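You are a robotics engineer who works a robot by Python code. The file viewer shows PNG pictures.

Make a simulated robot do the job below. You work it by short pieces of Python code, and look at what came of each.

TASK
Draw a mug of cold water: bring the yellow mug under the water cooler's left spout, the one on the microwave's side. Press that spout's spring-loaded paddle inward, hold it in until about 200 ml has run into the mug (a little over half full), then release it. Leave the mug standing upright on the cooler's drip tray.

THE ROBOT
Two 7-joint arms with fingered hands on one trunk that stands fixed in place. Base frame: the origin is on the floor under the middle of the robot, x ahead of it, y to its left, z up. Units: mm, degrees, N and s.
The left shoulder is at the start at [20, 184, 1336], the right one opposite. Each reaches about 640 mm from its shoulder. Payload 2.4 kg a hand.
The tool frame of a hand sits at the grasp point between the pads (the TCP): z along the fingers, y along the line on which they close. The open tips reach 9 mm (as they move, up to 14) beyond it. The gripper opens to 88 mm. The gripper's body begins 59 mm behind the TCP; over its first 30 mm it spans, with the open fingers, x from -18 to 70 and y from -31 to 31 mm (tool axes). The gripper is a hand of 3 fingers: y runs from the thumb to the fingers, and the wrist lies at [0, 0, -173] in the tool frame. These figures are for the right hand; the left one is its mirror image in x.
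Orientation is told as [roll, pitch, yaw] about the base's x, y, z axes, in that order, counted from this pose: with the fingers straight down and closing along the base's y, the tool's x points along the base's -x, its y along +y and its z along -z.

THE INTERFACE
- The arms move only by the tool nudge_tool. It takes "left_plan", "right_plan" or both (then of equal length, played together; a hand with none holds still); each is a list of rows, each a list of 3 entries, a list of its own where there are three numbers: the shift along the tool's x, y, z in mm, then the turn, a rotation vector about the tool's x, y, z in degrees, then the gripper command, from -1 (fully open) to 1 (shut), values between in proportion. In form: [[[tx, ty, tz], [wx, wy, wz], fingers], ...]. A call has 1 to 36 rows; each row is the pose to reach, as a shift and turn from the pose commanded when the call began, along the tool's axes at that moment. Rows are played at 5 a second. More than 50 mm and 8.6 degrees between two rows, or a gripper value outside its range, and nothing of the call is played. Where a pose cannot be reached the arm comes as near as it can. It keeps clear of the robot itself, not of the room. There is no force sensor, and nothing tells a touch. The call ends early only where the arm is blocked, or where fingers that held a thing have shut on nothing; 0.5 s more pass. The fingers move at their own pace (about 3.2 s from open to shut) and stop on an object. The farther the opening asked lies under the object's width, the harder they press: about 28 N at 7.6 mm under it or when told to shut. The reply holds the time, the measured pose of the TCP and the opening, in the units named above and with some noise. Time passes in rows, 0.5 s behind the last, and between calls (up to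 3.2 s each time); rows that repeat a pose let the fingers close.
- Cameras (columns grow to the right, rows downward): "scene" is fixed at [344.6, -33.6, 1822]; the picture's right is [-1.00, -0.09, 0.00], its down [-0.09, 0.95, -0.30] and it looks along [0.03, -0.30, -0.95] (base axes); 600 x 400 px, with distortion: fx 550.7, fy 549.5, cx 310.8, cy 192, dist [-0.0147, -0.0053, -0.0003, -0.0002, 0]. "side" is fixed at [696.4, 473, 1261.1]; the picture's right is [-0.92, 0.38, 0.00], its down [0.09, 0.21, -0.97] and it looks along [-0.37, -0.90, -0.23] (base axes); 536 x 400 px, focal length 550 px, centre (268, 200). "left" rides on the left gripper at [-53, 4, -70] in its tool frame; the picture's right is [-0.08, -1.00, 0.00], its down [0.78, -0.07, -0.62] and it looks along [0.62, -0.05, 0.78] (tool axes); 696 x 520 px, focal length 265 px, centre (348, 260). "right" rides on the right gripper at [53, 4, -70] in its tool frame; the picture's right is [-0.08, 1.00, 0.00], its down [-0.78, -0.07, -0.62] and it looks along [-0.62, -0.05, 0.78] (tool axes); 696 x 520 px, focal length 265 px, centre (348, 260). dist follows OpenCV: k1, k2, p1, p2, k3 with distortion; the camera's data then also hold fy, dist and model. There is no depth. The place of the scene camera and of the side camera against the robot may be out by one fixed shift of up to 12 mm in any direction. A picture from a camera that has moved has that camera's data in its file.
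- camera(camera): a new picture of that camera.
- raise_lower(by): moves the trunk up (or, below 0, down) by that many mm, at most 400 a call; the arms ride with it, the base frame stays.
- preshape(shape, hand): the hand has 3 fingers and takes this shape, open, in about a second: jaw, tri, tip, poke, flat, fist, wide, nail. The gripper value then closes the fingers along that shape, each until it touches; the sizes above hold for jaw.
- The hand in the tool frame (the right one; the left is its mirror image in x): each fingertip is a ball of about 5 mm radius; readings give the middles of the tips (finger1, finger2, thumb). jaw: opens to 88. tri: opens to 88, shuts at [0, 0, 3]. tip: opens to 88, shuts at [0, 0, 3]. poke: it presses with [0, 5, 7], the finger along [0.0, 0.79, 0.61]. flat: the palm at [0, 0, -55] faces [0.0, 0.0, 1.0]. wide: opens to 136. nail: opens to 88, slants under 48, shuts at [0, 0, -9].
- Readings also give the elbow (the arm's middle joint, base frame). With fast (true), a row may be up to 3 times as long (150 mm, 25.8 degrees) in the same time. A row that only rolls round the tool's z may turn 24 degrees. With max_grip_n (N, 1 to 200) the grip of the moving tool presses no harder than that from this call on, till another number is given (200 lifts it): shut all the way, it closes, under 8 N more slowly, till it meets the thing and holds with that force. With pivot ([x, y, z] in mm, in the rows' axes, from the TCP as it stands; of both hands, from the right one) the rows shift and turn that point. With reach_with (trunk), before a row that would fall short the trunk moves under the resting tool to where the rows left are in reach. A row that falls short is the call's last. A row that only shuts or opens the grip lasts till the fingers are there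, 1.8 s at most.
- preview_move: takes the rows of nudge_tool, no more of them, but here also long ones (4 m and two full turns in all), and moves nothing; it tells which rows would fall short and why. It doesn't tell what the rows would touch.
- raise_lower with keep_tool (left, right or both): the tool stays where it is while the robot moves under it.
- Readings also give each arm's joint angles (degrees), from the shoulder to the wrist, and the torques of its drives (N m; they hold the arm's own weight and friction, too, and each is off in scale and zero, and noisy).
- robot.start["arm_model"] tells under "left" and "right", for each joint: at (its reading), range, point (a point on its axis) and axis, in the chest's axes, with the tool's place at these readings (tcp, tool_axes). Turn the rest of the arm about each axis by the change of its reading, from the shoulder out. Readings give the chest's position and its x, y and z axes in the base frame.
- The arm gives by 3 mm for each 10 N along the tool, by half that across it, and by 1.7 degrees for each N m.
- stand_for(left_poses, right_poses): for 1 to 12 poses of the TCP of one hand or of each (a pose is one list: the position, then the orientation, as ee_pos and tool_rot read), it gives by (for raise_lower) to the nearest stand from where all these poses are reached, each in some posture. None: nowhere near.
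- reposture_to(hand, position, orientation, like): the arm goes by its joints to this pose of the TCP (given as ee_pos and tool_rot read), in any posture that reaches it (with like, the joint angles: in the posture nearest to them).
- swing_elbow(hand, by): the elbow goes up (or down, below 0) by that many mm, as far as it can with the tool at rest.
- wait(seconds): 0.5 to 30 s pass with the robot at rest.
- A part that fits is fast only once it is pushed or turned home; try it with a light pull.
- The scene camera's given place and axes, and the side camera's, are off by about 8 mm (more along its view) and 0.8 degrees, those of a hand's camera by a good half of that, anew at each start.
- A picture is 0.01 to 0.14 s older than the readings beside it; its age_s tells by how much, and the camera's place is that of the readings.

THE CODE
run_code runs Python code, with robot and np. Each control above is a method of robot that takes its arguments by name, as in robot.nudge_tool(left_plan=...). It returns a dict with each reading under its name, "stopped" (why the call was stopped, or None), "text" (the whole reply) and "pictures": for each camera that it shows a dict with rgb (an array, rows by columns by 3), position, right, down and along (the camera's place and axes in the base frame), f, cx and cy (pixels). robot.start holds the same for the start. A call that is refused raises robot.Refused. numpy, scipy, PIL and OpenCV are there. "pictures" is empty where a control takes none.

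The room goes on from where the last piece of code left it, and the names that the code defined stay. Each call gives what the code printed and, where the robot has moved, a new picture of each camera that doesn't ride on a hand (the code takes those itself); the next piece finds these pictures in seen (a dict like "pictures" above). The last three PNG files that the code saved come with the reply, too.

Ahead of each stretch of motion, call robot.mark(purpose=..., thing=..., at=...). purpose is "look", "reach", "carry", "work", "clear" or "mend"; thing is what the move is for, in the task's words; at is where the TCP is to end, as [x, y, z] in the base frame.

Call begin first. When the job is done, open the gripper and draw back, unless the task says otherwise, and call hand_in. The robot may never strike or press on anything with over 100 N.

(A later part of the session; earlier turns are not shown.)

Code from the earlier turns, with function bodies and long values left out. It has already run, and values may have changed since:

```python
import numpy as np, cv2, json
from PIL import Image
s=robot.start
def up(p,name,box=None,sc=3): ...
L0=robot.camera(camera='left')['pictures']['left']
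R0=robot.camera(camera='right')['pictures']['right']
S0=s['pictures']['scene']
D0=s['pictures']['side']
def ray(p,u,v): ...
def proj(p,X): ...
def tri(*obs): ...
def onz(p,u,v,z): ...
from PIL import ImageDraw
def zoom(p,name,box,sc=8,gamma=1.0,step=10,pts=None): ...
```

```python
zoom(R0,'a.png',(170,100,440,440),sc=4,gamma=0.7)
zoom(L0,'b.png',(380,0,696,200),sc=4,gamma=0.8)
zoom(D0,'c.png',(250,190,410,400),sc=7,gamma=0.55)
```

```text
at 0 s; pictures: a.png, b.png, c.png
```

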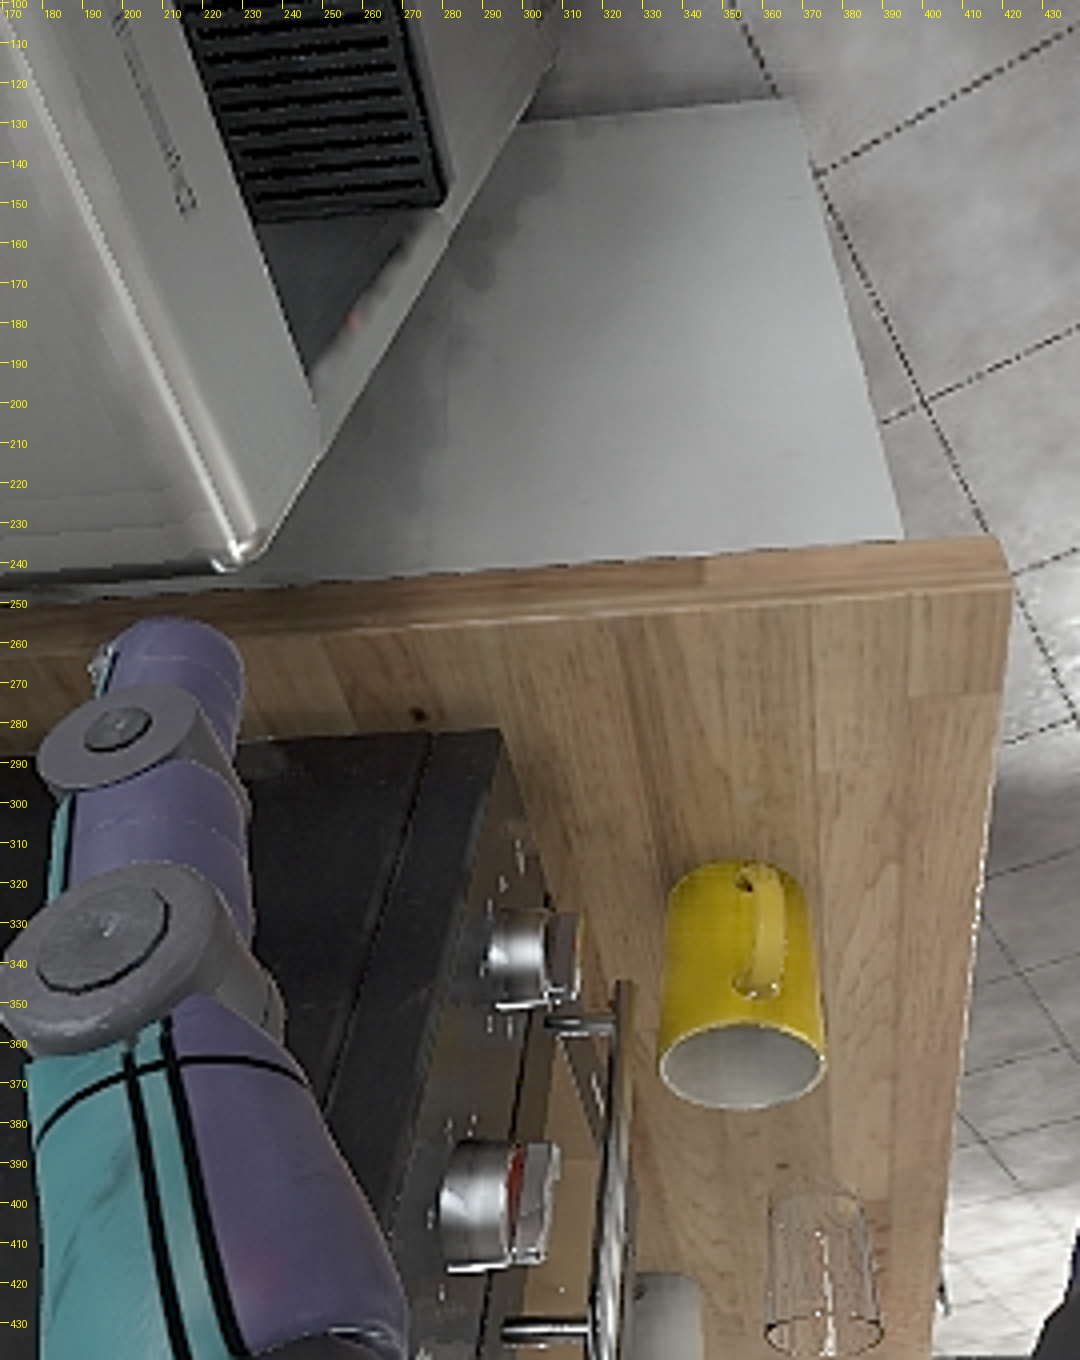

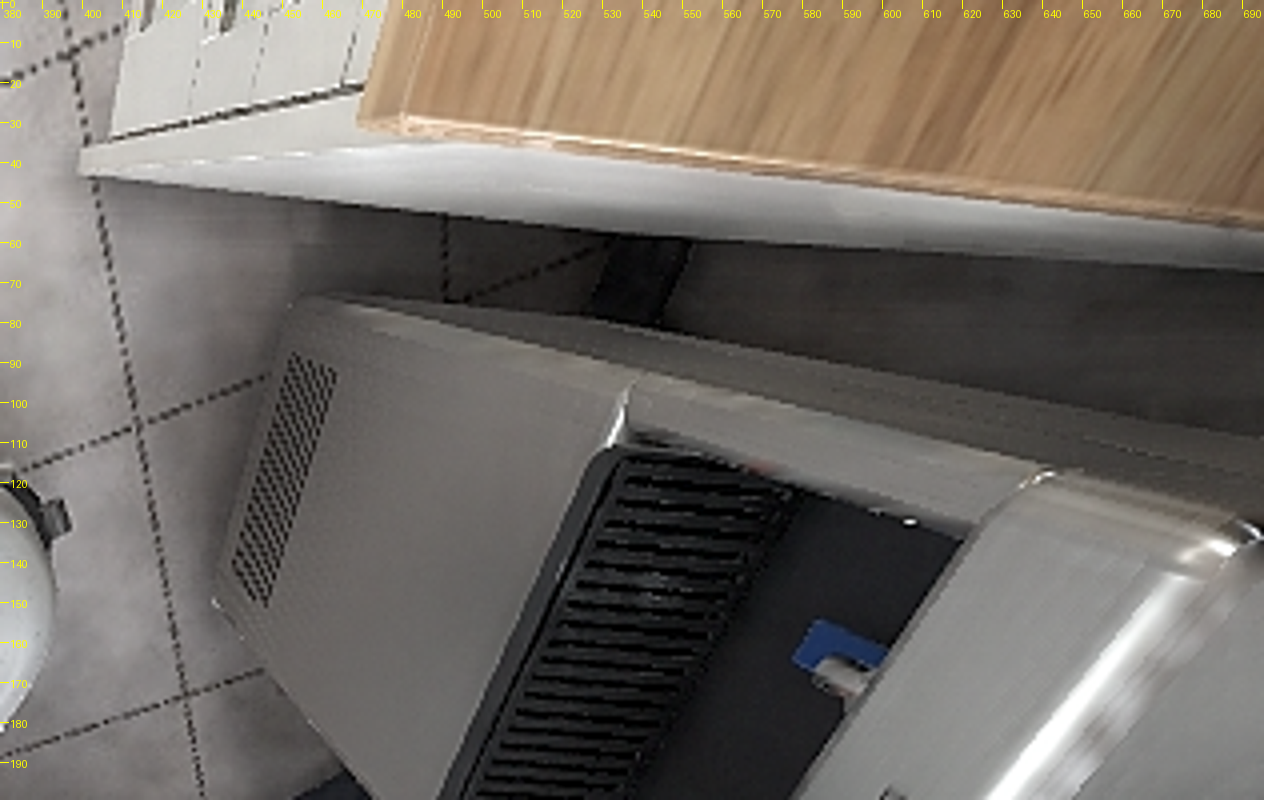

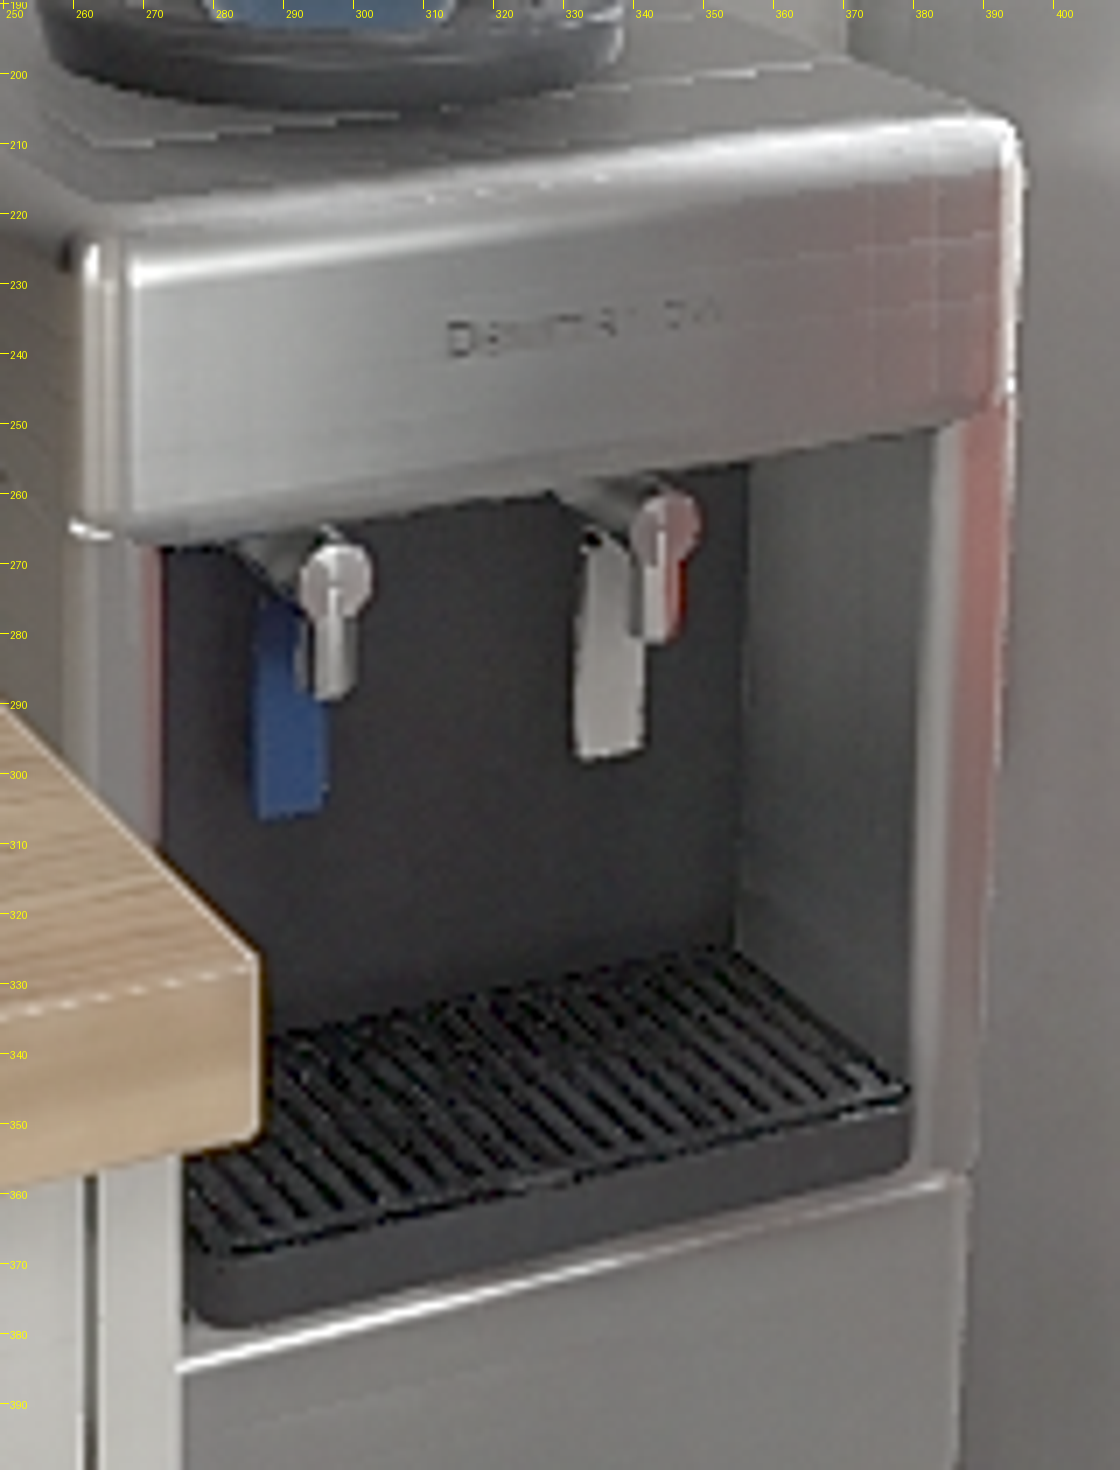

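```python
from scipy.spatial.transform import Rotation as Rot
from scipy.optimize import least_squares
np.set_printoptions(precision=2,suppress=True,linewidth=160)
B0=np.diag([-1.,1,-1])
def R_of(rpy): return Rot.from_euler('xyz',rpy,degrees=True).as_matrix()@B0
def rpy_of(R): return Rot.from_matrix(R@B0.T).as_euler('xyz',degrees=True)
def tips(r,h): return np.array(r[h+'_ee_pos'])+np.array(r[h+'_fingertips'])@R_of(r[h+'_tool_rot']).T
def corr(p,c):
    M=np.stack([p['right'],p['down'],p['along']],1)
    U,_,Vt=np.linalg.svd(M);M=U@Vt
    M2=M@Rot.from_rotvec(np.radians(c[3:6])).as_matrix()
    q=dict(p);q['position']=np.array(p['position'])+M@c[:3];q['right'],q['down'],q['along']=M2.T
    return q
views={'S0':(S0,'scene'),'D0':(D0,'side'),'L0':(L0,'left'),'R0':(R0,'right')}
pts={
'ctop':dict(D0=(286.6,326.6),S0=(281,294.4),R0=(423.3,246.3),L0=(480.8,30.5)),
'cbot':dict(D0=(286.8,352.4),R0=(419,233.8),L0=(469.3,32.3)),
'foot':dict(S0=(297,319),R0=(368.3,124.5),L0=(400,43.8)),
'tA':dict(S0=(362.8,290.6),L0=(414.5,105.8),R0=(338,68.5)),
'tB':dict(S0=(452.2,258.6),L0=(426.5,173.3)),
'tC':dict(S0=(270.6,323.4),L0=(398.3,13),R0=(401,200.3)),
'D':dict(D0=(315.6,238.6),L0=(602.8,200),S0=(402.4,145.6),R0=(216.5,150.3)),
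'mw':dict(D0=(206,267.4),S0=(267.8,159.6),R0=(295,282.3)),
'pbl':dict(D0=(286.4,307.3),L0=(584,154.5)),
'pbr':dict(D0=(296.4,306),L0=(577.5,165.2)),
'pwl':dict(D0=(332.4,298.7),L0=(554.2,203)),
'pwr':dict(D0=(342,297.3),L0=(548.5,211.7)),
'spout':dict(D0=(297.7,289),L0=(585.8,168)),
'trayBR':dict(D0=(355.4,325.4),L0=(528,213.3)),
'trayFL':dict(D0=(280.5,369),L0=(534.5,113.5),S0=(348,192.5),R0=(281,151)),
'trayFR':dict(D0=(380,346.5),L0=(490.5,209)),
}
tl,tr=tips(s,'left'),tips(s,'right');print(tl,tr)
known=[('D0',tl[2],(390,67.5)),('D0',tl[0],(444.8,68.5)),('D0',tl[1],(457.5,68.5)),
('D0',tr[2],(361.5,107.1)),('D0',tr[1],(393.3,111.9)),('D0',tr[0],(401.9,111.5)),
('S0',tr[1],(443,226.5)),('S0',tr[0],(456,227.3)),('S0',tl[2],(332.8,350)),('L0',tr[1],(579,332)),('L0',tr[0],(568.5,343))]
zknown={'tA':0,'tB':0,'tC':0,'foot':0}
def Z(box,sc,l): return [(box[0]+x/sc,box[1]+y/sc) for x,y in l]
rim={'S0':Z((120,150),10,[(420,160),(300,192),(195,283),(150,410),(180,530),(270,616),(385,637),(520,600),(620,500),(652,380),(622,262),(540,185)]),
'R0':Z((310,295),10,[(245,715),(300,632),(450,598),(590,622),(667,705),(600,795),(455,827),(310,795)]),
'D0':Z((70,110),5,[(103,720),(160,676),(275,657),(365,670),(401,700),(340,735),(220,749),(140,742)])}
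base={'S0':Z((120,150),10,[(440,757),(520,776),(600,765),(670,725)]),
'R0':Z((310,295),10,[(290,260),(360,213),(440,199),(580,235)]),
'D0':Z((70,110),5,[(150,1050),(230,1067),(310,1059),(380,1032)])}
cams=['scene','side','left','right']
def solve(extra=None,verbose=True):
    names=list(pts)
    X0=[tri(*[(views[v][0],*uv) for v,uv in pts[n].items()])[0] for n in names]
    x0=np.r_[np.zeros(24),[590,-260,1010,40,38],np.ravel(X0)]
    def res(x):
        C={c:x[6*i:6*i+6] for i,c in enumerate(cams)}
        V={k:corr(p,C[c]) for k,(p,c) in views.items()}
        m=x[24:29];P=dict(zip(names,x[29:].reshape(-1,3)));r=[]
        for c in cams:
            sg=[8,8,10,.6,.6,.6] if c in('scene','side') else [3,3,3.5,.35,.35,.35]
            r+=list(C[c]/sg)
        for n in names:
            for v,uv in pts[n].items(): r+=list((proj(V[v],P[n])[0]-uv)/0.7)
            if n in zknown: r.append((P[n][2]-zknown[n])/2)
        for v,X,uv in known: r+=list((proj(V[v],X)[0]-uv)/1.2)
        for v,l in rim.items():
            for uv in l: r.append((np.linalg.norm(onz(V[v],*uv,m[2])[:2]-m[:2])-m[3])/(1 if v=='S0' else 2))
        for v,l in base.items():
            for uv in l: r.append((np.linalg.norm(onz(V[v],*uv,P['ctop'][2]+2)[:2]-m[:2])-m[4])/(1.5 if v=='S0' else 2.5))
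        return np.array(r)
    o=least_squares(res,x0,loss='soft_l1')
    x=o.x;C={c:x[6*i:6*i+6] for i,c in enumerate(cams)};V={k:corr(p,C[c]) for k,(p,c) in views.items()}
    P=dict(zip(names,x[29:].reshape(-1,3)));sd=np.sqrt(np.diag(np.linalg.inv(o.jac.T@o.jac)))
    if verbose:
        print(C);print('mug',x[24:29],sd[24:29])
        for i,n in enumerate(names): print(n,P[n],'sd',sd[29+3*i:32+3*i],[round(float(np.linalg.norm(proj(V[v],P[n])[0]-uv)),1) for v,uv in pts[n].items()])
        print([ (v,(proj(V[v],X)[0]-uv).round(1).tolist()) for v,X,uv in known])
    return C,V,P,x[24:29]
C,V,P,mug=solve()
```

```text
[[ 333.19   47.91 1254.47]
 [ 316.89   47.61 1254.4 ]
 [ 324.49  -51.4  1254.61]] [[ 190.59 -209.19 1191.3 ]
 [ 204.58 -209.81 1191.4 ]
 [ 198.71 -308.3  1192.6 ]]
{'scene': array([-1.99,  0.89,  0.51,  0.68,  0.03, -0.35]), 'side': array([ 4.22,  6.46, -3.57, -0.25,  0.11,  0.07]), 'left': array([-3.7 ,  2.91,  0.36, -0.71, -0.1 , -0.27]), 'right': array([ 1.97, -1.11, -6.72, -0.08, -0.05, -0.02])}
mug [ 603.77 -278.57 1005.46   39.46   37.36] [2.43 2.38 2.26 0.38 0.98]
ctop [ 405.32 -149.65  910.15] sd [1.77 1.94 2.5 ] [0.2, 1.8, 0.3, 0.4]
cbot [ 405.   -149.56  871.46] sd [1.91 2.06 2.71] [0.4, 0.4, 0.4]
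foot [ 400.14 -188.29    0.04] sd [5.03 5.   1.99] [0.6, 0.1, 0.6]
tA [ 194.83 -298.56   -0.24] sd [5.07 4.85 2.01] [0.3, 0.5, 0.7]
tB [ -95.4  -433.51   -0.07] sd [5.7  5.25 2.  ] [0.2, 0.3]
tC [ 485.49 -164.08    0.45] sd [5.26 5.28 2.08] [0.4, 0.4, 61.7]
D [ 221.07 -419.89  935.  ] sd [1.78 2.67 2.41] [0.2, 0.1, 0.1, 0.2]
mw [ 453.02 -374.59  925.57] sd [2.02 2.66 2.68] [0.3, 0.5, 0.4]
pbl [ 246.2  -494.74  764.24] sd [3.04 6.01 4.97] [0.4, 0.3]
pbr [ 223.22 -496.38  762.75] sd [3.19 6.02 5.  ] [0.1, 0.0]
pwl [ 135.69 -496.69  764.34] sd [4.03 6.46 5.3 ] [0.1, 0.1]
pwr [ 112.15 -496.72  763.72] sd [4.3  6.59 5.4 ] [0.1, 0.1]
spout [ 233.02 -471.71  812.65] sd [2.9  5.51 4.46] [0.2, 0.2]
trayBR [  59.98 -521.3   675.17] sd [5.39 7.72 6.66] [0.4, 0.3]
trayFL [ 297.55 -410.35  677.13] sd [2.39 3.46 4.14] [0.4, 1.0, 0.2, 0.7]
trayFR [  65.68 -410.97  677.91] sd [4.68 5.79 5.84] [0.1, 0.1]
[('D0', [0.9, 0.6]), ('D0', [-0.5, -0.1]), ('D0', [0.2, -0.0]), ('D0', [0.3, -0.6]), ('D0', [0.7, -0.2]), ('D0', [0.2, -0.0]), ('S0', [0.3, -0.7]), ('S0', [-0.8, 0.2]), ('S0', [0.5, 2.9]), ('L0', [0.4, 0.6]), ('L0', [0.2, -1.1])]
at 0 s; pictures: none, as the robot has not moved
```

```python
del pts['tC']['R0']
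C,V,P,mug=solve()
def onplane(p,u,v,p0,n):
    o,d=ray(p,u,v);n=np.array(n,float);return o+d*((np.array(p0)-o)@n)/(d@n)
# handle direction
for z in (975,985,995):
    h=onz(V['S0'],204.5,208.5,z); h2=onz(V['R0'],362.3,335,z); print(z,h,np.degrees(np.arctan2(*(h-mug[:3])[1::-1])),h2,np.degrees(np.arctan2(*(h2-mug[:3])[1::-1])))
ha=np.radians(160);hd=np.array([np.cos(ha),np.sin(ha),0]);hn=np.cross(hd,[0,0,1])
for uv in Z((70,110),5,[(402,732),(445,722),(490,738),(522,775),(535,820),(520,870),(490,915),(450,955),(408,977),(440,762),(497,815),(440,925)]):
    X=onplane(V['D0'],*uv,mug[:3],hn)-mug[:3];print('handle r,z',round(X@hd,1),round(X[2],1))
# cooler
for n,xy,y in [('top L',(160,545),-422),('top R',(935,428),-422),('top mid',(400,513),-425),('spout front c',(337,577),-463),('spout front top',(337,541),-463),('pad top',(280,597),-495),('inner L',(162,800),-425),('inner R',(918,850),-425),('cooler top',(500,180),-425)]:
    print(n,onplane(V['D0'],*Z((250,190),7,[xy])[0],[0,y,0],[0,1,0]))
# hand shape
Rr=R_of(s['right_tool_rot']);pr=np.array(s['right_ee_pos'])
def tool(X): return (X-pr)@Rr
for n,xy in [('cam top',(655,352)),('cam right',(700,402)),('cam bot',(625,473)),('cam bot2',(662,452)),('cam left',(588,440)),('cable',(635,315)),('box lo',(170,488)),('box hi',(170,330)),('box lo2',(292,490))]:
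    print(n,tool(onplane(V['D0'],*Z((335,0),8,[xy])[0],pr,[0,1,0])))
print('cam px',(proj(V['D0'],pr+Rr@np.array([53,4,-70]))-[335,0])*8)
for xy in [(915,226),(912,288),(884,340),(975,345),(1008,290)]:
    print([tool(onz(V['S0'],*Z((250,100),5,[xy])[0],z)) for z in(1195+72,1195+104)])
```

```text
{'scene': array([-2.24,  1.3 ,  1.47,  0.7 ,  0.07, -0.36]), 'side': array([ 4.61,  6.08, -2.03, -0.25,  0.12,  0.08]), 'left': array([-3.55,  2.7 ,  0.66, -0.75, -0.09, -0.26]), 'right': array([ 1.59, -1.42, -6.75, -0.13,  0.02, -0.01])}
mug [ 603.01 -278.3  1006.12   39.39   37.21] [2.4  2.35 2.24 0.37 0.98]
ctop [ 404.93 -149.64  910.92] sd [1.77 1.92 2.46] [0.2, 1.7, 0.3, 0.4]
cbot [ 404.61 -149.56  872.3 ] sd [1.91 2.05 2.67] [0.4, 0.3, 0.4]
foot [ 399.9  -188.47    0.2 ] sd [5.15 4.97 2.01] [0.3, 0.4, 0.8]
tA [ 194.58 -298.63   -0.09] sd [5.01 4.83 1.99] [0.3, 0.3, 0.4]
tB [ -96.12 -434.11   -0.06] sd [5.71 5.21 2.  ] [0.2, 0.3]
tC [ 483.83 -165.69   -0.01] sd [5.25 5.2  2.  ] [0.1, 0.1]
D [ 221.01 -419.47  935.64] sd [1.77 2.63 2.38] [0.2, 0.1, 0.1, 0.1]
mw [ 452.51 -374.2   926.31] sd [2.   2.63 2.65] [0.3, 0.5, 0.4]
pbl [ 246.   -494.31  765.18] sd [3.04 5.96 4.93] [0.4, 0.3]
pbr [ 223.05 -495.98  763.66] sd [3.18 5.96 4.95] [0.1, 0.0]
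pwl [ 135.61 -496.4   765.18] sd [4.02 6.42 5.25] [0.1, 0.1]
pwr [ 112.09 -496.47  764.52] sd [4.28 6.54 5.35] [0.1, 0.1]
spout [ 232.88 -471.27  813.52] sd [2.9  5.46 4.41] [0.2, 0.2]
trayBR [  59.89 -521.17  676.02] sd [5.37 7.65 6.59] [0.3, 0.3]
trayFL [ 297.38 -409.86  678.49] sd [2.4  3.38 4.03] [0.4, 1.0, 0.1, 0.6]
trayFR [  65.66 -410.9   678.81] sd [4.67 5.76 5.79] [0.1, 0.1]
[('D0', [0.8, 0.7]), ('D0', [-0.4, -0.1]), ('D0', [0.3, -0.0]), ('D0', [0.2, -0.5]), ('D0', [0.7, -0.1]), ('D0', [0.2, 0.1]), ('S0', [0.4, -0.7]), ('S0', [-0.8, 0.1]), ('S0', [0.5, 3.0]), ('L0', [0.4, 0.6]), ('L0', [0.2, -1.1])]
975 [ 536.75 -262.95  975.  ] 166.9535671806274 [ 549.38 -261.62  975.  ] 162.71691358020487
985 [ 534.5  -260.23  985.  ] 165.21659041292577 [ 535.45 -261.3   985.  ] 165.87144760882416
995 [ 532.26 -257.5   995.  ] 163.61473103922924 [ 521.52 -260.98  995.  ] 167.99769504423054
handle r,z 41.3 -9.5
handle r,z 53.5 -6.8
handle r,z 65.9 -11.7
handle r,z 74.4 -23.0
handle r,z 77.5 -36.6
handle r,z 72.7 -51.7
handle r,z 63.5 -65.4
handle r,z 51.6 -77.5
handle r,z 39.2 -84.0
handle r,z 51.5 -18.7
handle r,z 66.8 -34.9
handle r,z 49.2 -68.1
top L [ 308.92 -422.    887.55]
top R [  61.39 -422.    887.96]
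top mid [ 235.16 -425.    885.2 ]
spout front c [ 235.86 -463.    852.9 ]
spout front top [ 236.   -463.    863.94]
pad top [ 238.99 -495.    835.69]
inner L [ 306.95 -425.    811.79]
inner R [  57.66 -425.    751.89]
cooler top [ 206.12 -425.    977.95]
cam top [ 63.73  -0.11 -95.86]
cam right [ 75.25  -0.13 -86.52]
cam bot [ 58.3   -0.1  -72.87]
cam bot2 [ 66.85  -0.12 -76.92]
cam left [ 49.06  -0.09 -79.08]
cable [  58.45   -0.1  -102.73]
box lo [-45.27   0.08 -69.67]
box hi [-46.48   0.08 -98.22]
box lo2 [-18.35   0.03 -69.38]
cam px [[614.76 487.71]]
[array([-37.26, -20.02, -71.9 ]), array([ -43.71,   -5.79, -103.9 ])]
[array([-37.51,  -5.4 , -71.9 ]), array([ -43.94,    7.98, -103.9 ])]
[array([-43.17,   7.23, -71.9 ]), array([ -49.27,   19.87, -103.9 ])]
[array([-23.65,   6.46, -71.9 ]), array([ -30.89,   19.15, -103.9 ])]
[array([-16.8 ,  -6.97, -71.9 ]), array([ -24.43,    6.5 , -103.9 ])]
at 0 s; pictures: none, as the robot has not moved
```

```python
AM=s['arm_model']['right']
def fk(q,chest=np.array([0,0,1336.])):
    T=np.eye(4);ps=[]
    for i in range(7):
        p=np.array(AM['point'][i]);a=np.array(AM['axis'][i]);a=a/np.linalg.norm(a)
        ps.append(T[:3,:3]@p+T[:3,3]+chest)
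        R=Rot.from_rotvec(a*np.radians(q[i]-AM['at'][i])).as_matrix()
        M=np.eye(4);M[:3,:3]=R;M[:3,3]=p-R@p;T=T@M
    return T[:3,:3]@np.array(AM['tcp'])+T[:3,3]+chest,T[:3,:3]@np.array(AM['tool_axes']).T,np.array(ps)
lo,hi=np.array(AM['range']).T
def Rhand(yaw,pitch):
    y,p=np.radians([yaw,pitch]);z=np.array([np.cos(y)*np.cos(p),np.sin(y)*np.cos(p),-np.sin(p)]);x=np.array([np.cos(y)*np.sin(p),np.sin(y)*np.sin(p),np.cos(p)])
    return np.stack([x,np.cross(z,x),z],1)
def ik(p,R,q0,cz,w=0.02):
    def f(q):
        a,b,_=fk(q,np.array([0,0,cz]));return np.r_[a-p,np.degrees(Rot.from_matrix(b@R.T).as_rotvec())*3,w*(q-q0)]
    o=least_squares(f,np.clip(q0,lo+.1,hi-.1),bounds=(lo,hi));return o.x,np.linalg.norm(o.fun[:6])
rng=np.random.default_rng(0)
for nm,p,R in [('grasp',np.array([600,-278,984]),Rhand(0,35)),('cooler',np.array([234,-462,757]),Rhand(-90,35))]:
  for cz in (1100,):
    out=[]
    for k in range(25):
        q,e=ik(p,R,rng.uniform(lo,hi),cz)
        if e<1: out.append(np.r_[q,fk(q,np.array([0,0,cz]))[2][3]])
    out=np.array(out);print(nm,cz);print(out[np.argsort(out[:,2])].round(0))
def rows_from(p0,R0,poses,g):
    rows=[]
    for i,(p,R) in enumerate(poses):
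        gi=g[i] if hasattr(g,'__len__') else g
        rows.append([(R0.T@(np.array(p)-p0)).round(2).tolist(),np.degrees(Rot.from_matrix(R0.T@R).as_rotvec()).round(3).tolist(),float(gi)])
    return rows
r=robot.preview_move(right_plan=rows_from(pr,Rr,[(np.array([500,-278,1280]),Rhand(-5,35))],-1));print(r['text'])
print(robot.stand_for(right_poses=[[600,-278,984,*rpy_of(Rhand(0,35))],[234,-462,757,*rpy_of(Rhand(-90,35))]])['text'])
```

```text
grasp 1100
[[ 105.    1.  -34.   42.  -95.   26. -152.  256. -203. 1139.]
 [ 108.    8.  -12.   42.   57.  -18.   35.  252. -224. 1148.]
 [ 108.    9.  -10.   42. -128.   17. -143.  252. -227. 1148.]
 [ 108.   11.   -4.   42.   41.  -15.   43.  250. -233. 1148.]
 [ 108.   12.   -3.   42. -142.   15. -135.  250. -234. 1148.]
 [ 108.   15.    7.   42. -164.   13. -122.  248. -244. 1147.]
 [ 107.   19.   18.   42.  -14.  -13.   78.  245. -255. 1144.]
 [ 107.   21.   22.   42.  157.   14.  -97.  245. -259. 1142.]
 [ 105.   24.   33.   42.  -45.  -16.   96.  243. -267. 1137.]
 [ 102.   27.   45.   42.  -64.  -20.  104.  240. -276. 1128.]
 [ 102.   27.   46.   42.  115.   20.  -76.  240. -276. 1128.]
 [  97.   30.   63.   42.  -83.  -25.  108.  238. -284. 1115.]
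 [  96.   31.   67.   42.   92.   27.  -71.  238. -286. 1111.]
 [  89.   32.   87.   42.   77.   33.  -72.  236. -289. 1094.]
 [  80.   31.  113.   42. -119.  -41.  103.  236. -285. 1072.]
 [  78.   30.  120.   42.   56.   43.  -79.  236. -283. 1066.]
 [  75.   28.  129.   42.   50.   45.  -82.  237. -279. 1060.]
 [  71.   24.  147.   42.   38.   50.  -88.  239. -268. 1047.]]
cooler 1100
[[  63.  -17.  -61.   94.  164.   -5.   47.  225. -138.  983.]
 [  63.  -17.  -60.   94.  164.   -5.   47.  225. -138.  983.]
 [  66.  -15.  -57.   94. -164.   -5.   12.  230. -143.  990.]
 [  67.  -15.  -56.   94. -155.   -5.    2.  231. -145.  993.]
 [  68.  -14.  -55.   94.   34.    6.  172.  233. -147.  996.]
 [  69.  -13.  -52.   94. -134.   -7.  -21.  236. -151. 1000.]
 [  77.   -5.  -40.   94.   66.   17.  128.  249. -178. 1027.]
 [  85.    7.  -25.   94. -114.  -32.  -68.  253. -226. 1057.]
 [  86.    9.  -23.   94.   66.   34.  111.  252. -232. 1059.]
 [  86.    9.  -23.   94.   66.   34.  111.  252. -232. 1060.]
 [  87.   13.  -20.   94.   65.   38.  108.  250. -245. 1065.]
 [  90.   20.  -12.   94. -118.  -45.  -78.  242. -272. 1073.]
 [  91.   27.   -6.   94.   59.   52.   97.  232. -295. 1077.]
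 [  65.   65.   58.   94.   31.   84.   63.  125. -391. 1036.]
 [  47.   67.   82.   94. -156.  -88. -124.  103. -395. 1019.]
 [  39.   68.   93.   94.   22.   89.   53.   94. -395. 1012.]
 [  36.   67.   97.   94.   20.   90.   52.   90. -395. 1009.]
 [  30.   67.  105.   94.   18.   91.   49.   84. -395. 1002.]
 [  19.   65.  120.   94.   14.   92.   44.   71. -392.  990.]
 [   1.   57.  147.   94.    2.   94.   32.   45. -377.  959.]]
right hand would fall short: row 1 (row 1: joint 2, 7 at its end (1 is at the shoulder); short by 23.0 mm and 14.0 degrees; another posture of the arm reaches the last pose; with reach_with the robot looks for a place from which the rows are in reach)
right fingertips at the last pose, as now bent (base frame): [[504.0, -327.0, 1284.0], [495.0, -326.0, 1271.0], [507.0, -228.0, 1278.0]]
by: None
at 0 s; pictures: scene, side
```

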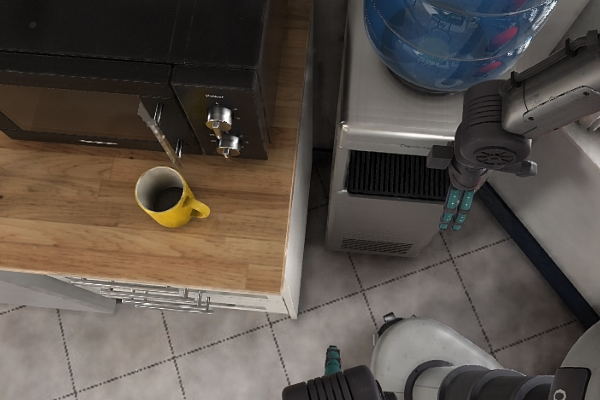

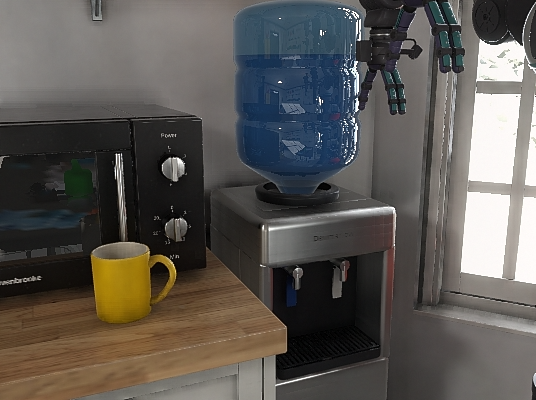

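```python
for ps in ([[600,-278,984,*rpy_of(Rhand(0,35))]],[[600,-278,984,*rpy_of(Rhand(-9,35))]],[[600,-278,984,*rpy_of(Rhand(-9,30))]],[[234,-462,757,*rpy_of(Rhand(-90,35))]]):
    print(robot.stand_for(right_poses=ps)['text'])
def Rz(a): return Rot.from_euler('z',a,degrees=True).as_matrix()
def route(cz,gy):
    dz=1336-cz
    zg=Rhand(gy,35)[:,2]
    G=np.array([600,-278,984.]);pre=G-100*zg
    A=[]
    for t in np.linspace(0,1,9)[1:]:
        A.append((pr+(pre+[0,0,dz]-pr)*t,Rhand(gy*t,90-55*t)@Rz(-180*(1-t))))
    o=np.array([0,0,dz])
    A+=[(G+o,Rhand(gy,35)),(G+o+[-10,0,30],Rhand(gy,35)),(o+[470,-275,1015],Rhand(gy-12,35)),(o+[340,-290,1005],Rhand(-40,35)),(o+[280,-310,900],Rhand(-65,35)),(o+[234,-340,770],Rhand(-90,35)),(o+[234,-475,757],Rhand(-90,35))]
    return A
for cz in (1140,1100,1050):
  for gy in (0,):
    A=route(cz,gy);print(cz,gy,robot.preview_move(right_plan=rows_from(pr,Rr,A,-1))['text'])
    q=np.array(AM['at']);pp,RR=pr,Rr
    for p,R in A:
        for t in np.linspace(0,1,6)[1:]:
            q,e=ik(pp+(p-pp)*t,RR@Rot.from_rotvec(t*Rot.from_matrix(RR.T@R).as_rotvec()).as_matrix(),q,1336,w=.1)
        pp,RR=p,R
        print(q.round(0),round(e,1),(fk(q)[2][3]-[0,0,1336-cz]).round(0))
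```

```text
by: None
by: None
by: -300.0
by: -300.0
1140 0 right hand would fall short: row 11 (row 11: the arm is stretched; short by 101.0 mm and 300.0 degrees; another posture of the arm reaches the last pose; with reach_with the robot looks for a place from which the rows are in reach)
right fingertips at the last pose, as now bent (base frame): [[186.0, -483.0, 957.0], [186.0, -474.0, 944.0], [285.0, -477.0, 951.0]]
[167.  10. -18. 138.  -8. -20. -81.] 0.0 [  98. -235. 1362.]
[163.   9. -17. 133.   3. -16. -68.] 0.0 [ 111. -231. 1358.]
[160.  10. -16. 127.  15. -12. -56.] 0.0 [ 124. -232. 1352.]
[156.  12. -14. 121.  27.  -8. -44.] 0.0 [ 137. -239. 1343.]
[152.  15. -10. 114.  38.  -3. -33.] 0.0 [ 150. -252. 1331.]
[147.  21.  -4. 107.  47.   2. -24.] 0.0 [ 162. -272. 1313.]
[140.  29.   6.  98.  53.   9. -14.] 0.0 [ 173. -299. 1286.]
[130.  37.  22.  87.  52.  16.  -2.] 0.1 [ 186. -322. 1247.]
[102.  10.  -7.  39.  61. -14.  27.] 0.9 [ 255. -230. 1162.]
[111.  11.  -5.  50.  61. -12.  24.] 0.0 [ 248. -233. 1199.]
[133.  37.  19. 106.  33.  36.  27.] 0.1 [ 179. -323. 1256.]
[140.  39.  17. 138.  43.  76.  51.] 0.1 [ 161. -329. 1270.]
[108.  34.  23. 129.  48.  92.  81.] 0.1 [ 222. -308. 1182.]
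[77. 30. 30. 97. 57. 84. 93.] 0.1 [ 223. -293. 1070.]
[76. 44. 21. 80. 48. 63. 81.] 0.0 [ 187. -344. 1073.]
1100 0 right hand would fall short: row 11 (row 11: the arm is stretched; short by 100.0 mm and 300.0 degrees; another posture of the arm reaches the last pose; with reach_with the robot looks for a place from which the rows are in reach)
right fingertips at the last pose, as now bent (base frame): [[186.0, -483.0, 997.0], [186.0, -474.0, 984.0], [285.0, -477.0, 991.0]]
[168.  10. -18. 138.  -8. -21. -81.] 0.0 [  93. -233. 1324.]
[165.   9. -18. 132.   4. -19. -68.] 0.0 [ 103. -228. 1322.]
[163.   8. -17. 126.  15. -16. -55.] 0.0 [ 114. -225. 1318.]
[159.   9. -15. 120.  27. -13. -43.] 0.0 [ 127. -227. 1311.]
[156.  10. -13. 113.  38. -10. -31.] 0.0 [ 140. -233. 1303.]
[151.  13. -10. 105.  49.  -6. -20.] 0.0 [ 154. -244. 1291.]
[146.  18.  -4.  97.  59.  -2. -10.] 0.0 [ 168. -260. 1274.]
[139.  25.   7.  87.  66.   5.  -2.] 0.1 [ 182. -284. 1248.]
[108.   7. -17.  42.  65. -19.  32.] 0.6 [ 253. -220. 1148.]
[115.   6. -17.  50.  64. -19.  30.] 0.0 [ 245. -217. 1179.]
[143.  31.  12. 106.  42.  30.  26.] 0.1 [ 165. -303. 1251.]
[154.  30.  10. 139.  52.  65.  51.] 0.1 [ 135. -299. 1278.]
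[123.  26.  15. 135.  56.  83.  84.] 0.1 [ 217. -282. 1198.]
[ 90.  26.  19. 107.  64.  80.  97.] 0.0 [ 239. -281. 1076.]
[91. 41.  6. 92. 51. 61. 86.] 0.0 [ 202. -340. 1076.]
1050 0 right hand would fall short: row 11, 12, 13, 14, 15 (row 11: the arm is stretched; short by 103.0 mm and 306.0 degrees; another posture of the arm reaches the last pose; with reach_with the robot looks for a place from which the rows are in reach)
right fingertips at the last pose, as now bent (base frame): [[186.0, -483.0, 1047.0], [186.0, -474.0, 1034.0], [285.0, -477.0, 1041.0]]
[169.  10. -18. 137.  -8. -23. -81.] 0.0 [  88. -232. 1276.]
[168.   7. -18. 131.   4. -22. -68.] 0.0 [  94. -223. 1276.]
[166.   6. -18. 125.  15. -21. -55.] 0.0 [ 103. -217. 1274.]
[163.   5. -17. 118.  27. -20. -41.] 0.0 [ 115. -214. 1269.]
[159.   5. -17. 111.  38. -18. -28.] 0.0 [ 128. -212. 1263.]
[155.   5. -16. 103.  49. -17. -14.] 0.0 [ 144. -213. 1254.]
[150.   6. -15.  94.  60. -16.  -0.] 0.0 [ 161. -215. 1242.]
[144.   6. -15.  83.  69. -16.  15.] 0.0 [ 180. -217. 1226.]
[112.   4. -26.  41.  63. -27.  41.] 0.4 [ 249. -211. 1119.]
[119.   2. -27.  47.  63. -29.  41.] 0.0 [ 240. -206. 1144.]
[152.  19.   2. 104.  55.  17.  24.] 0.2 [ 148. -261. 1239.]
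[168.  14.   2. 137.  65.  46.  46.] 0.0 [  92. -240. 1273.]
[140.  11.   6. 140.  66.  66.  83.] 0.1 [ 190. -227. 1215.]
[105.  15.   7. 118.  73.  68. 102.] 0.0 [ 251. -242. 1087.]
[105.  31. -11. 104.  56.  53.  94.] 0.0 [ 223. -310. 1077.]
at 0 s; pictures: scene, side
```

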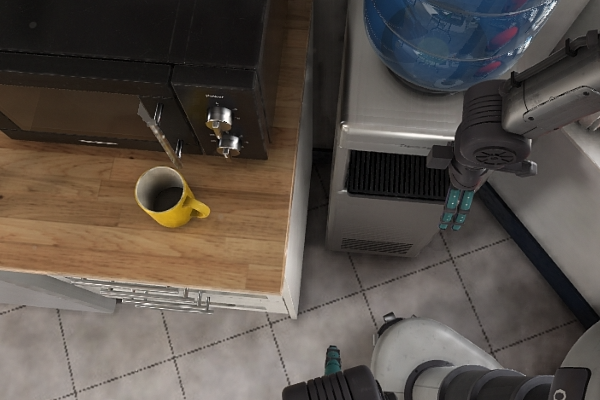

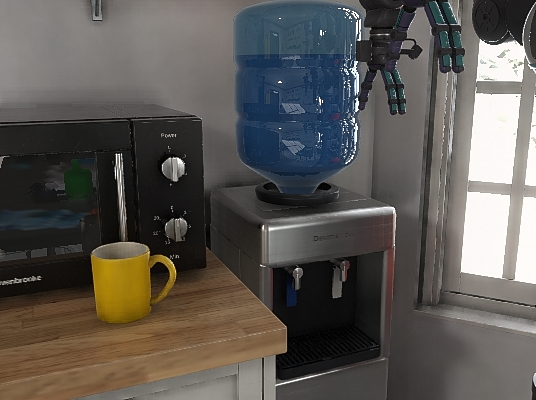

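```python
from scipy.interpolate import CubicSpline, PchipInterpolator
cmd={'p':np.array([197.6,-258.3,1195.2]),'R':R_of([0,0,0])}
log=[]
def show(r):
    print('t',r['time_s'],'stopped',r['stopped'],'| pos',r['right_ee_pos'],'rot',r['right_tool_rot'],'open',r['right_opening'],'\n q',r['right_joint angles'],'elbow',r['right_elbow'],'chest',r['chest position'],'\n tq',r['right_joint torques'],'tips',r['right_fingertips'])
def play(poses,g,quiet=False,**kw):
    r=robot.nudge_tool(right_plan=rows_from(cmd['p'],cmd['R'],poses,g),**kw)
    if r['stopped']: cmd['p'],cmd['R']=np.array(r['right_ee_pos']),R_of(r['right_tool_rot']); print(r['text'])
    else: cmd['p'],cmd['R']=np.array(poses[-1][0],float),poses[-1][1]
    log.append(r)
    if not quiet: show(r)
    return r
def ease(n,a=0.2):
    t=(np.arange(n)+.5)/n;v=np.minimum(1,np.minimum(t,1-t)/a);return np.cumsum(v)/v.sum()
gy=2
Rg=Rhand(gy,35);G=np.array([600,-278.4,985.]);pre=G-100*Rg[:,2]
p0=cmd['p'].copy()
A=[(p0+(pre+[0,0,236]-p0)*t,Rhand(gy*t,90-55*t)@Rz(-180*(1-t))) for t in ease(28,0.17)]
pv=robot.preview_move(right_plan=rows_from(cmd['p'],cmd['R'],A,-1));print(pv['text'])
if 'fall short' not in pv['text']:
    robot.mark(purpose='reach',thing='yellow mug',at=G.tolist())
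    r=robot.preshape(shape='wide',hand='right');show(r)
    r=play(A,-1)
    print(cmd['p'],rpy_of(cmd['R']))
    R1=robot.camera(camera='right')['pictures']['right'];up(R1,'a.png',sc=2)
```

```text
every row is in reach
right fingertips at the last pose, as now bent (base frame): [[528.0, -330.0, 1283.0], [519.0, -330.0, 1269.0], [519.0, -231.0, 1277.0]]
t 0.9 stopped None | pos [197.5, -258.2, 1195.1] rot [0.0, 0.0, -0.1] open 133.8 
 q [169.5, 12.1, -19.2, 143.3, -19.4, -23.9, -93.5] elbow [87.5, -244.4, 1559.8] chest [0.4, -0.9, 1336.3] 
 tq [3.04, -1.74, 0.21, -1.29, 0.02, -0.01, 0.01] tips [[8.1, 71.8, -12.1], [-8.0, 71.6, -12.5], [1.2, -73.3, -14.1]]
t 6.8 stopped None | pos [519.6, -280.7, 1277.6] rot [0.2, 55.0, -177.8] open 135.7 
 q [139.4, 24.3, 3.8, 85.6, 63.5, 0.1, 0.7] elbow [182.7, -278.9, 1487.9] chest [0.5, -0.8, 1336.3] 
 tq [6.68, -1.54, 1.21, -2.21, -0.05, 0.07, -0.04] tips [[8.3, 73.2, -13.1], [-7.9, 73.0, -13.1], [0.6, -73.6, -15.0]]
[ 518.13 -281.26 1278.36] [   0.   55. -178.]
at 7 s; pictures: scene, side, a.png
```

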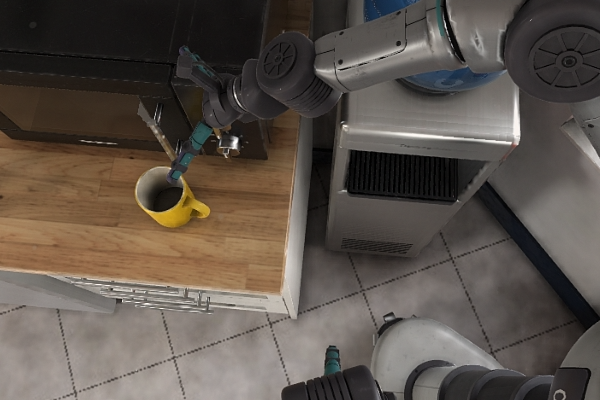

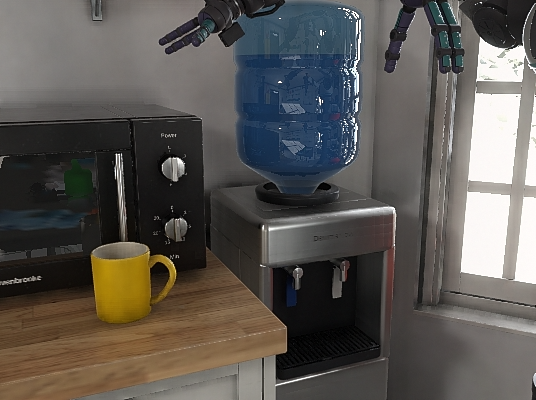

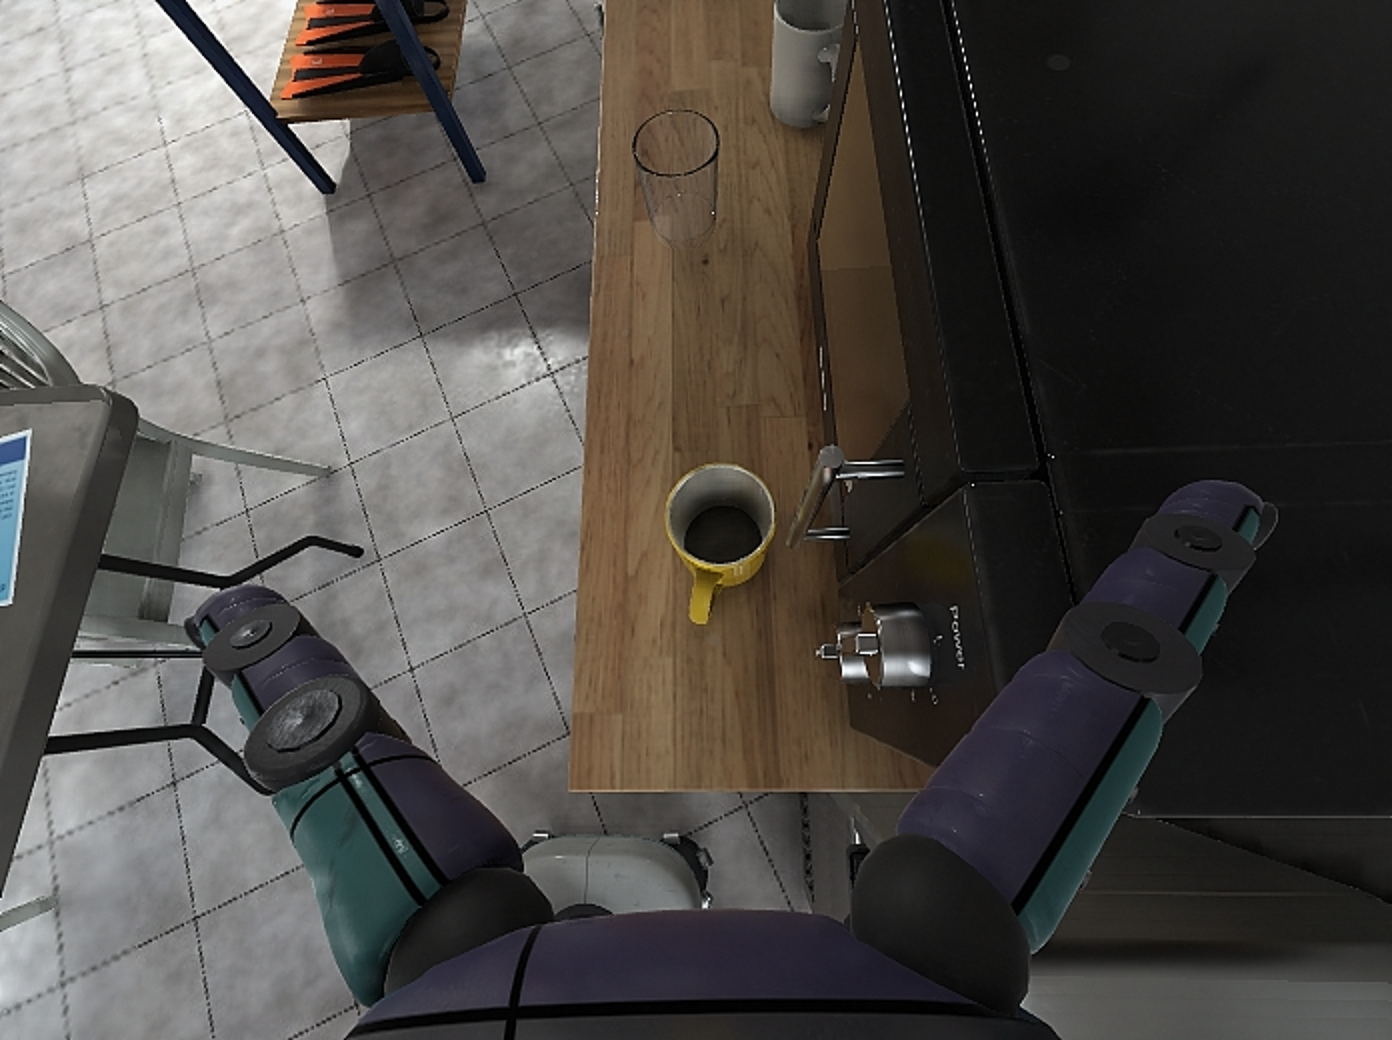

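```python
S1,D1=seen['scene'],seen['side'];r1=r
zoom(R1,'a.png',(320,205,500,365),sc=8,gamma=0.75)
zoom(S0,'b.png',(125,85,270,180),sc=9,gamma=0.7)
zoom(R0,'c.png',(265,310,345,460),sc=9,gamma=0.7)
print({a:b for a,b in R1.items() if a!='rgb'})
```

```text
{'position': array([ 492.1, -287. , 1361. ]), 'right': array([-0.01, -1.  , -0.07]), 'down': array([-0.96,  0.03, -0.28]), 'along': array([ 0.28,  0.06, -0.96]), 'f': 264.8, 'cx': 348.0, 'cy': 260.0, 'age_s': 0.034}
at 7 s; pictures: a.png, b.png, c.png
```

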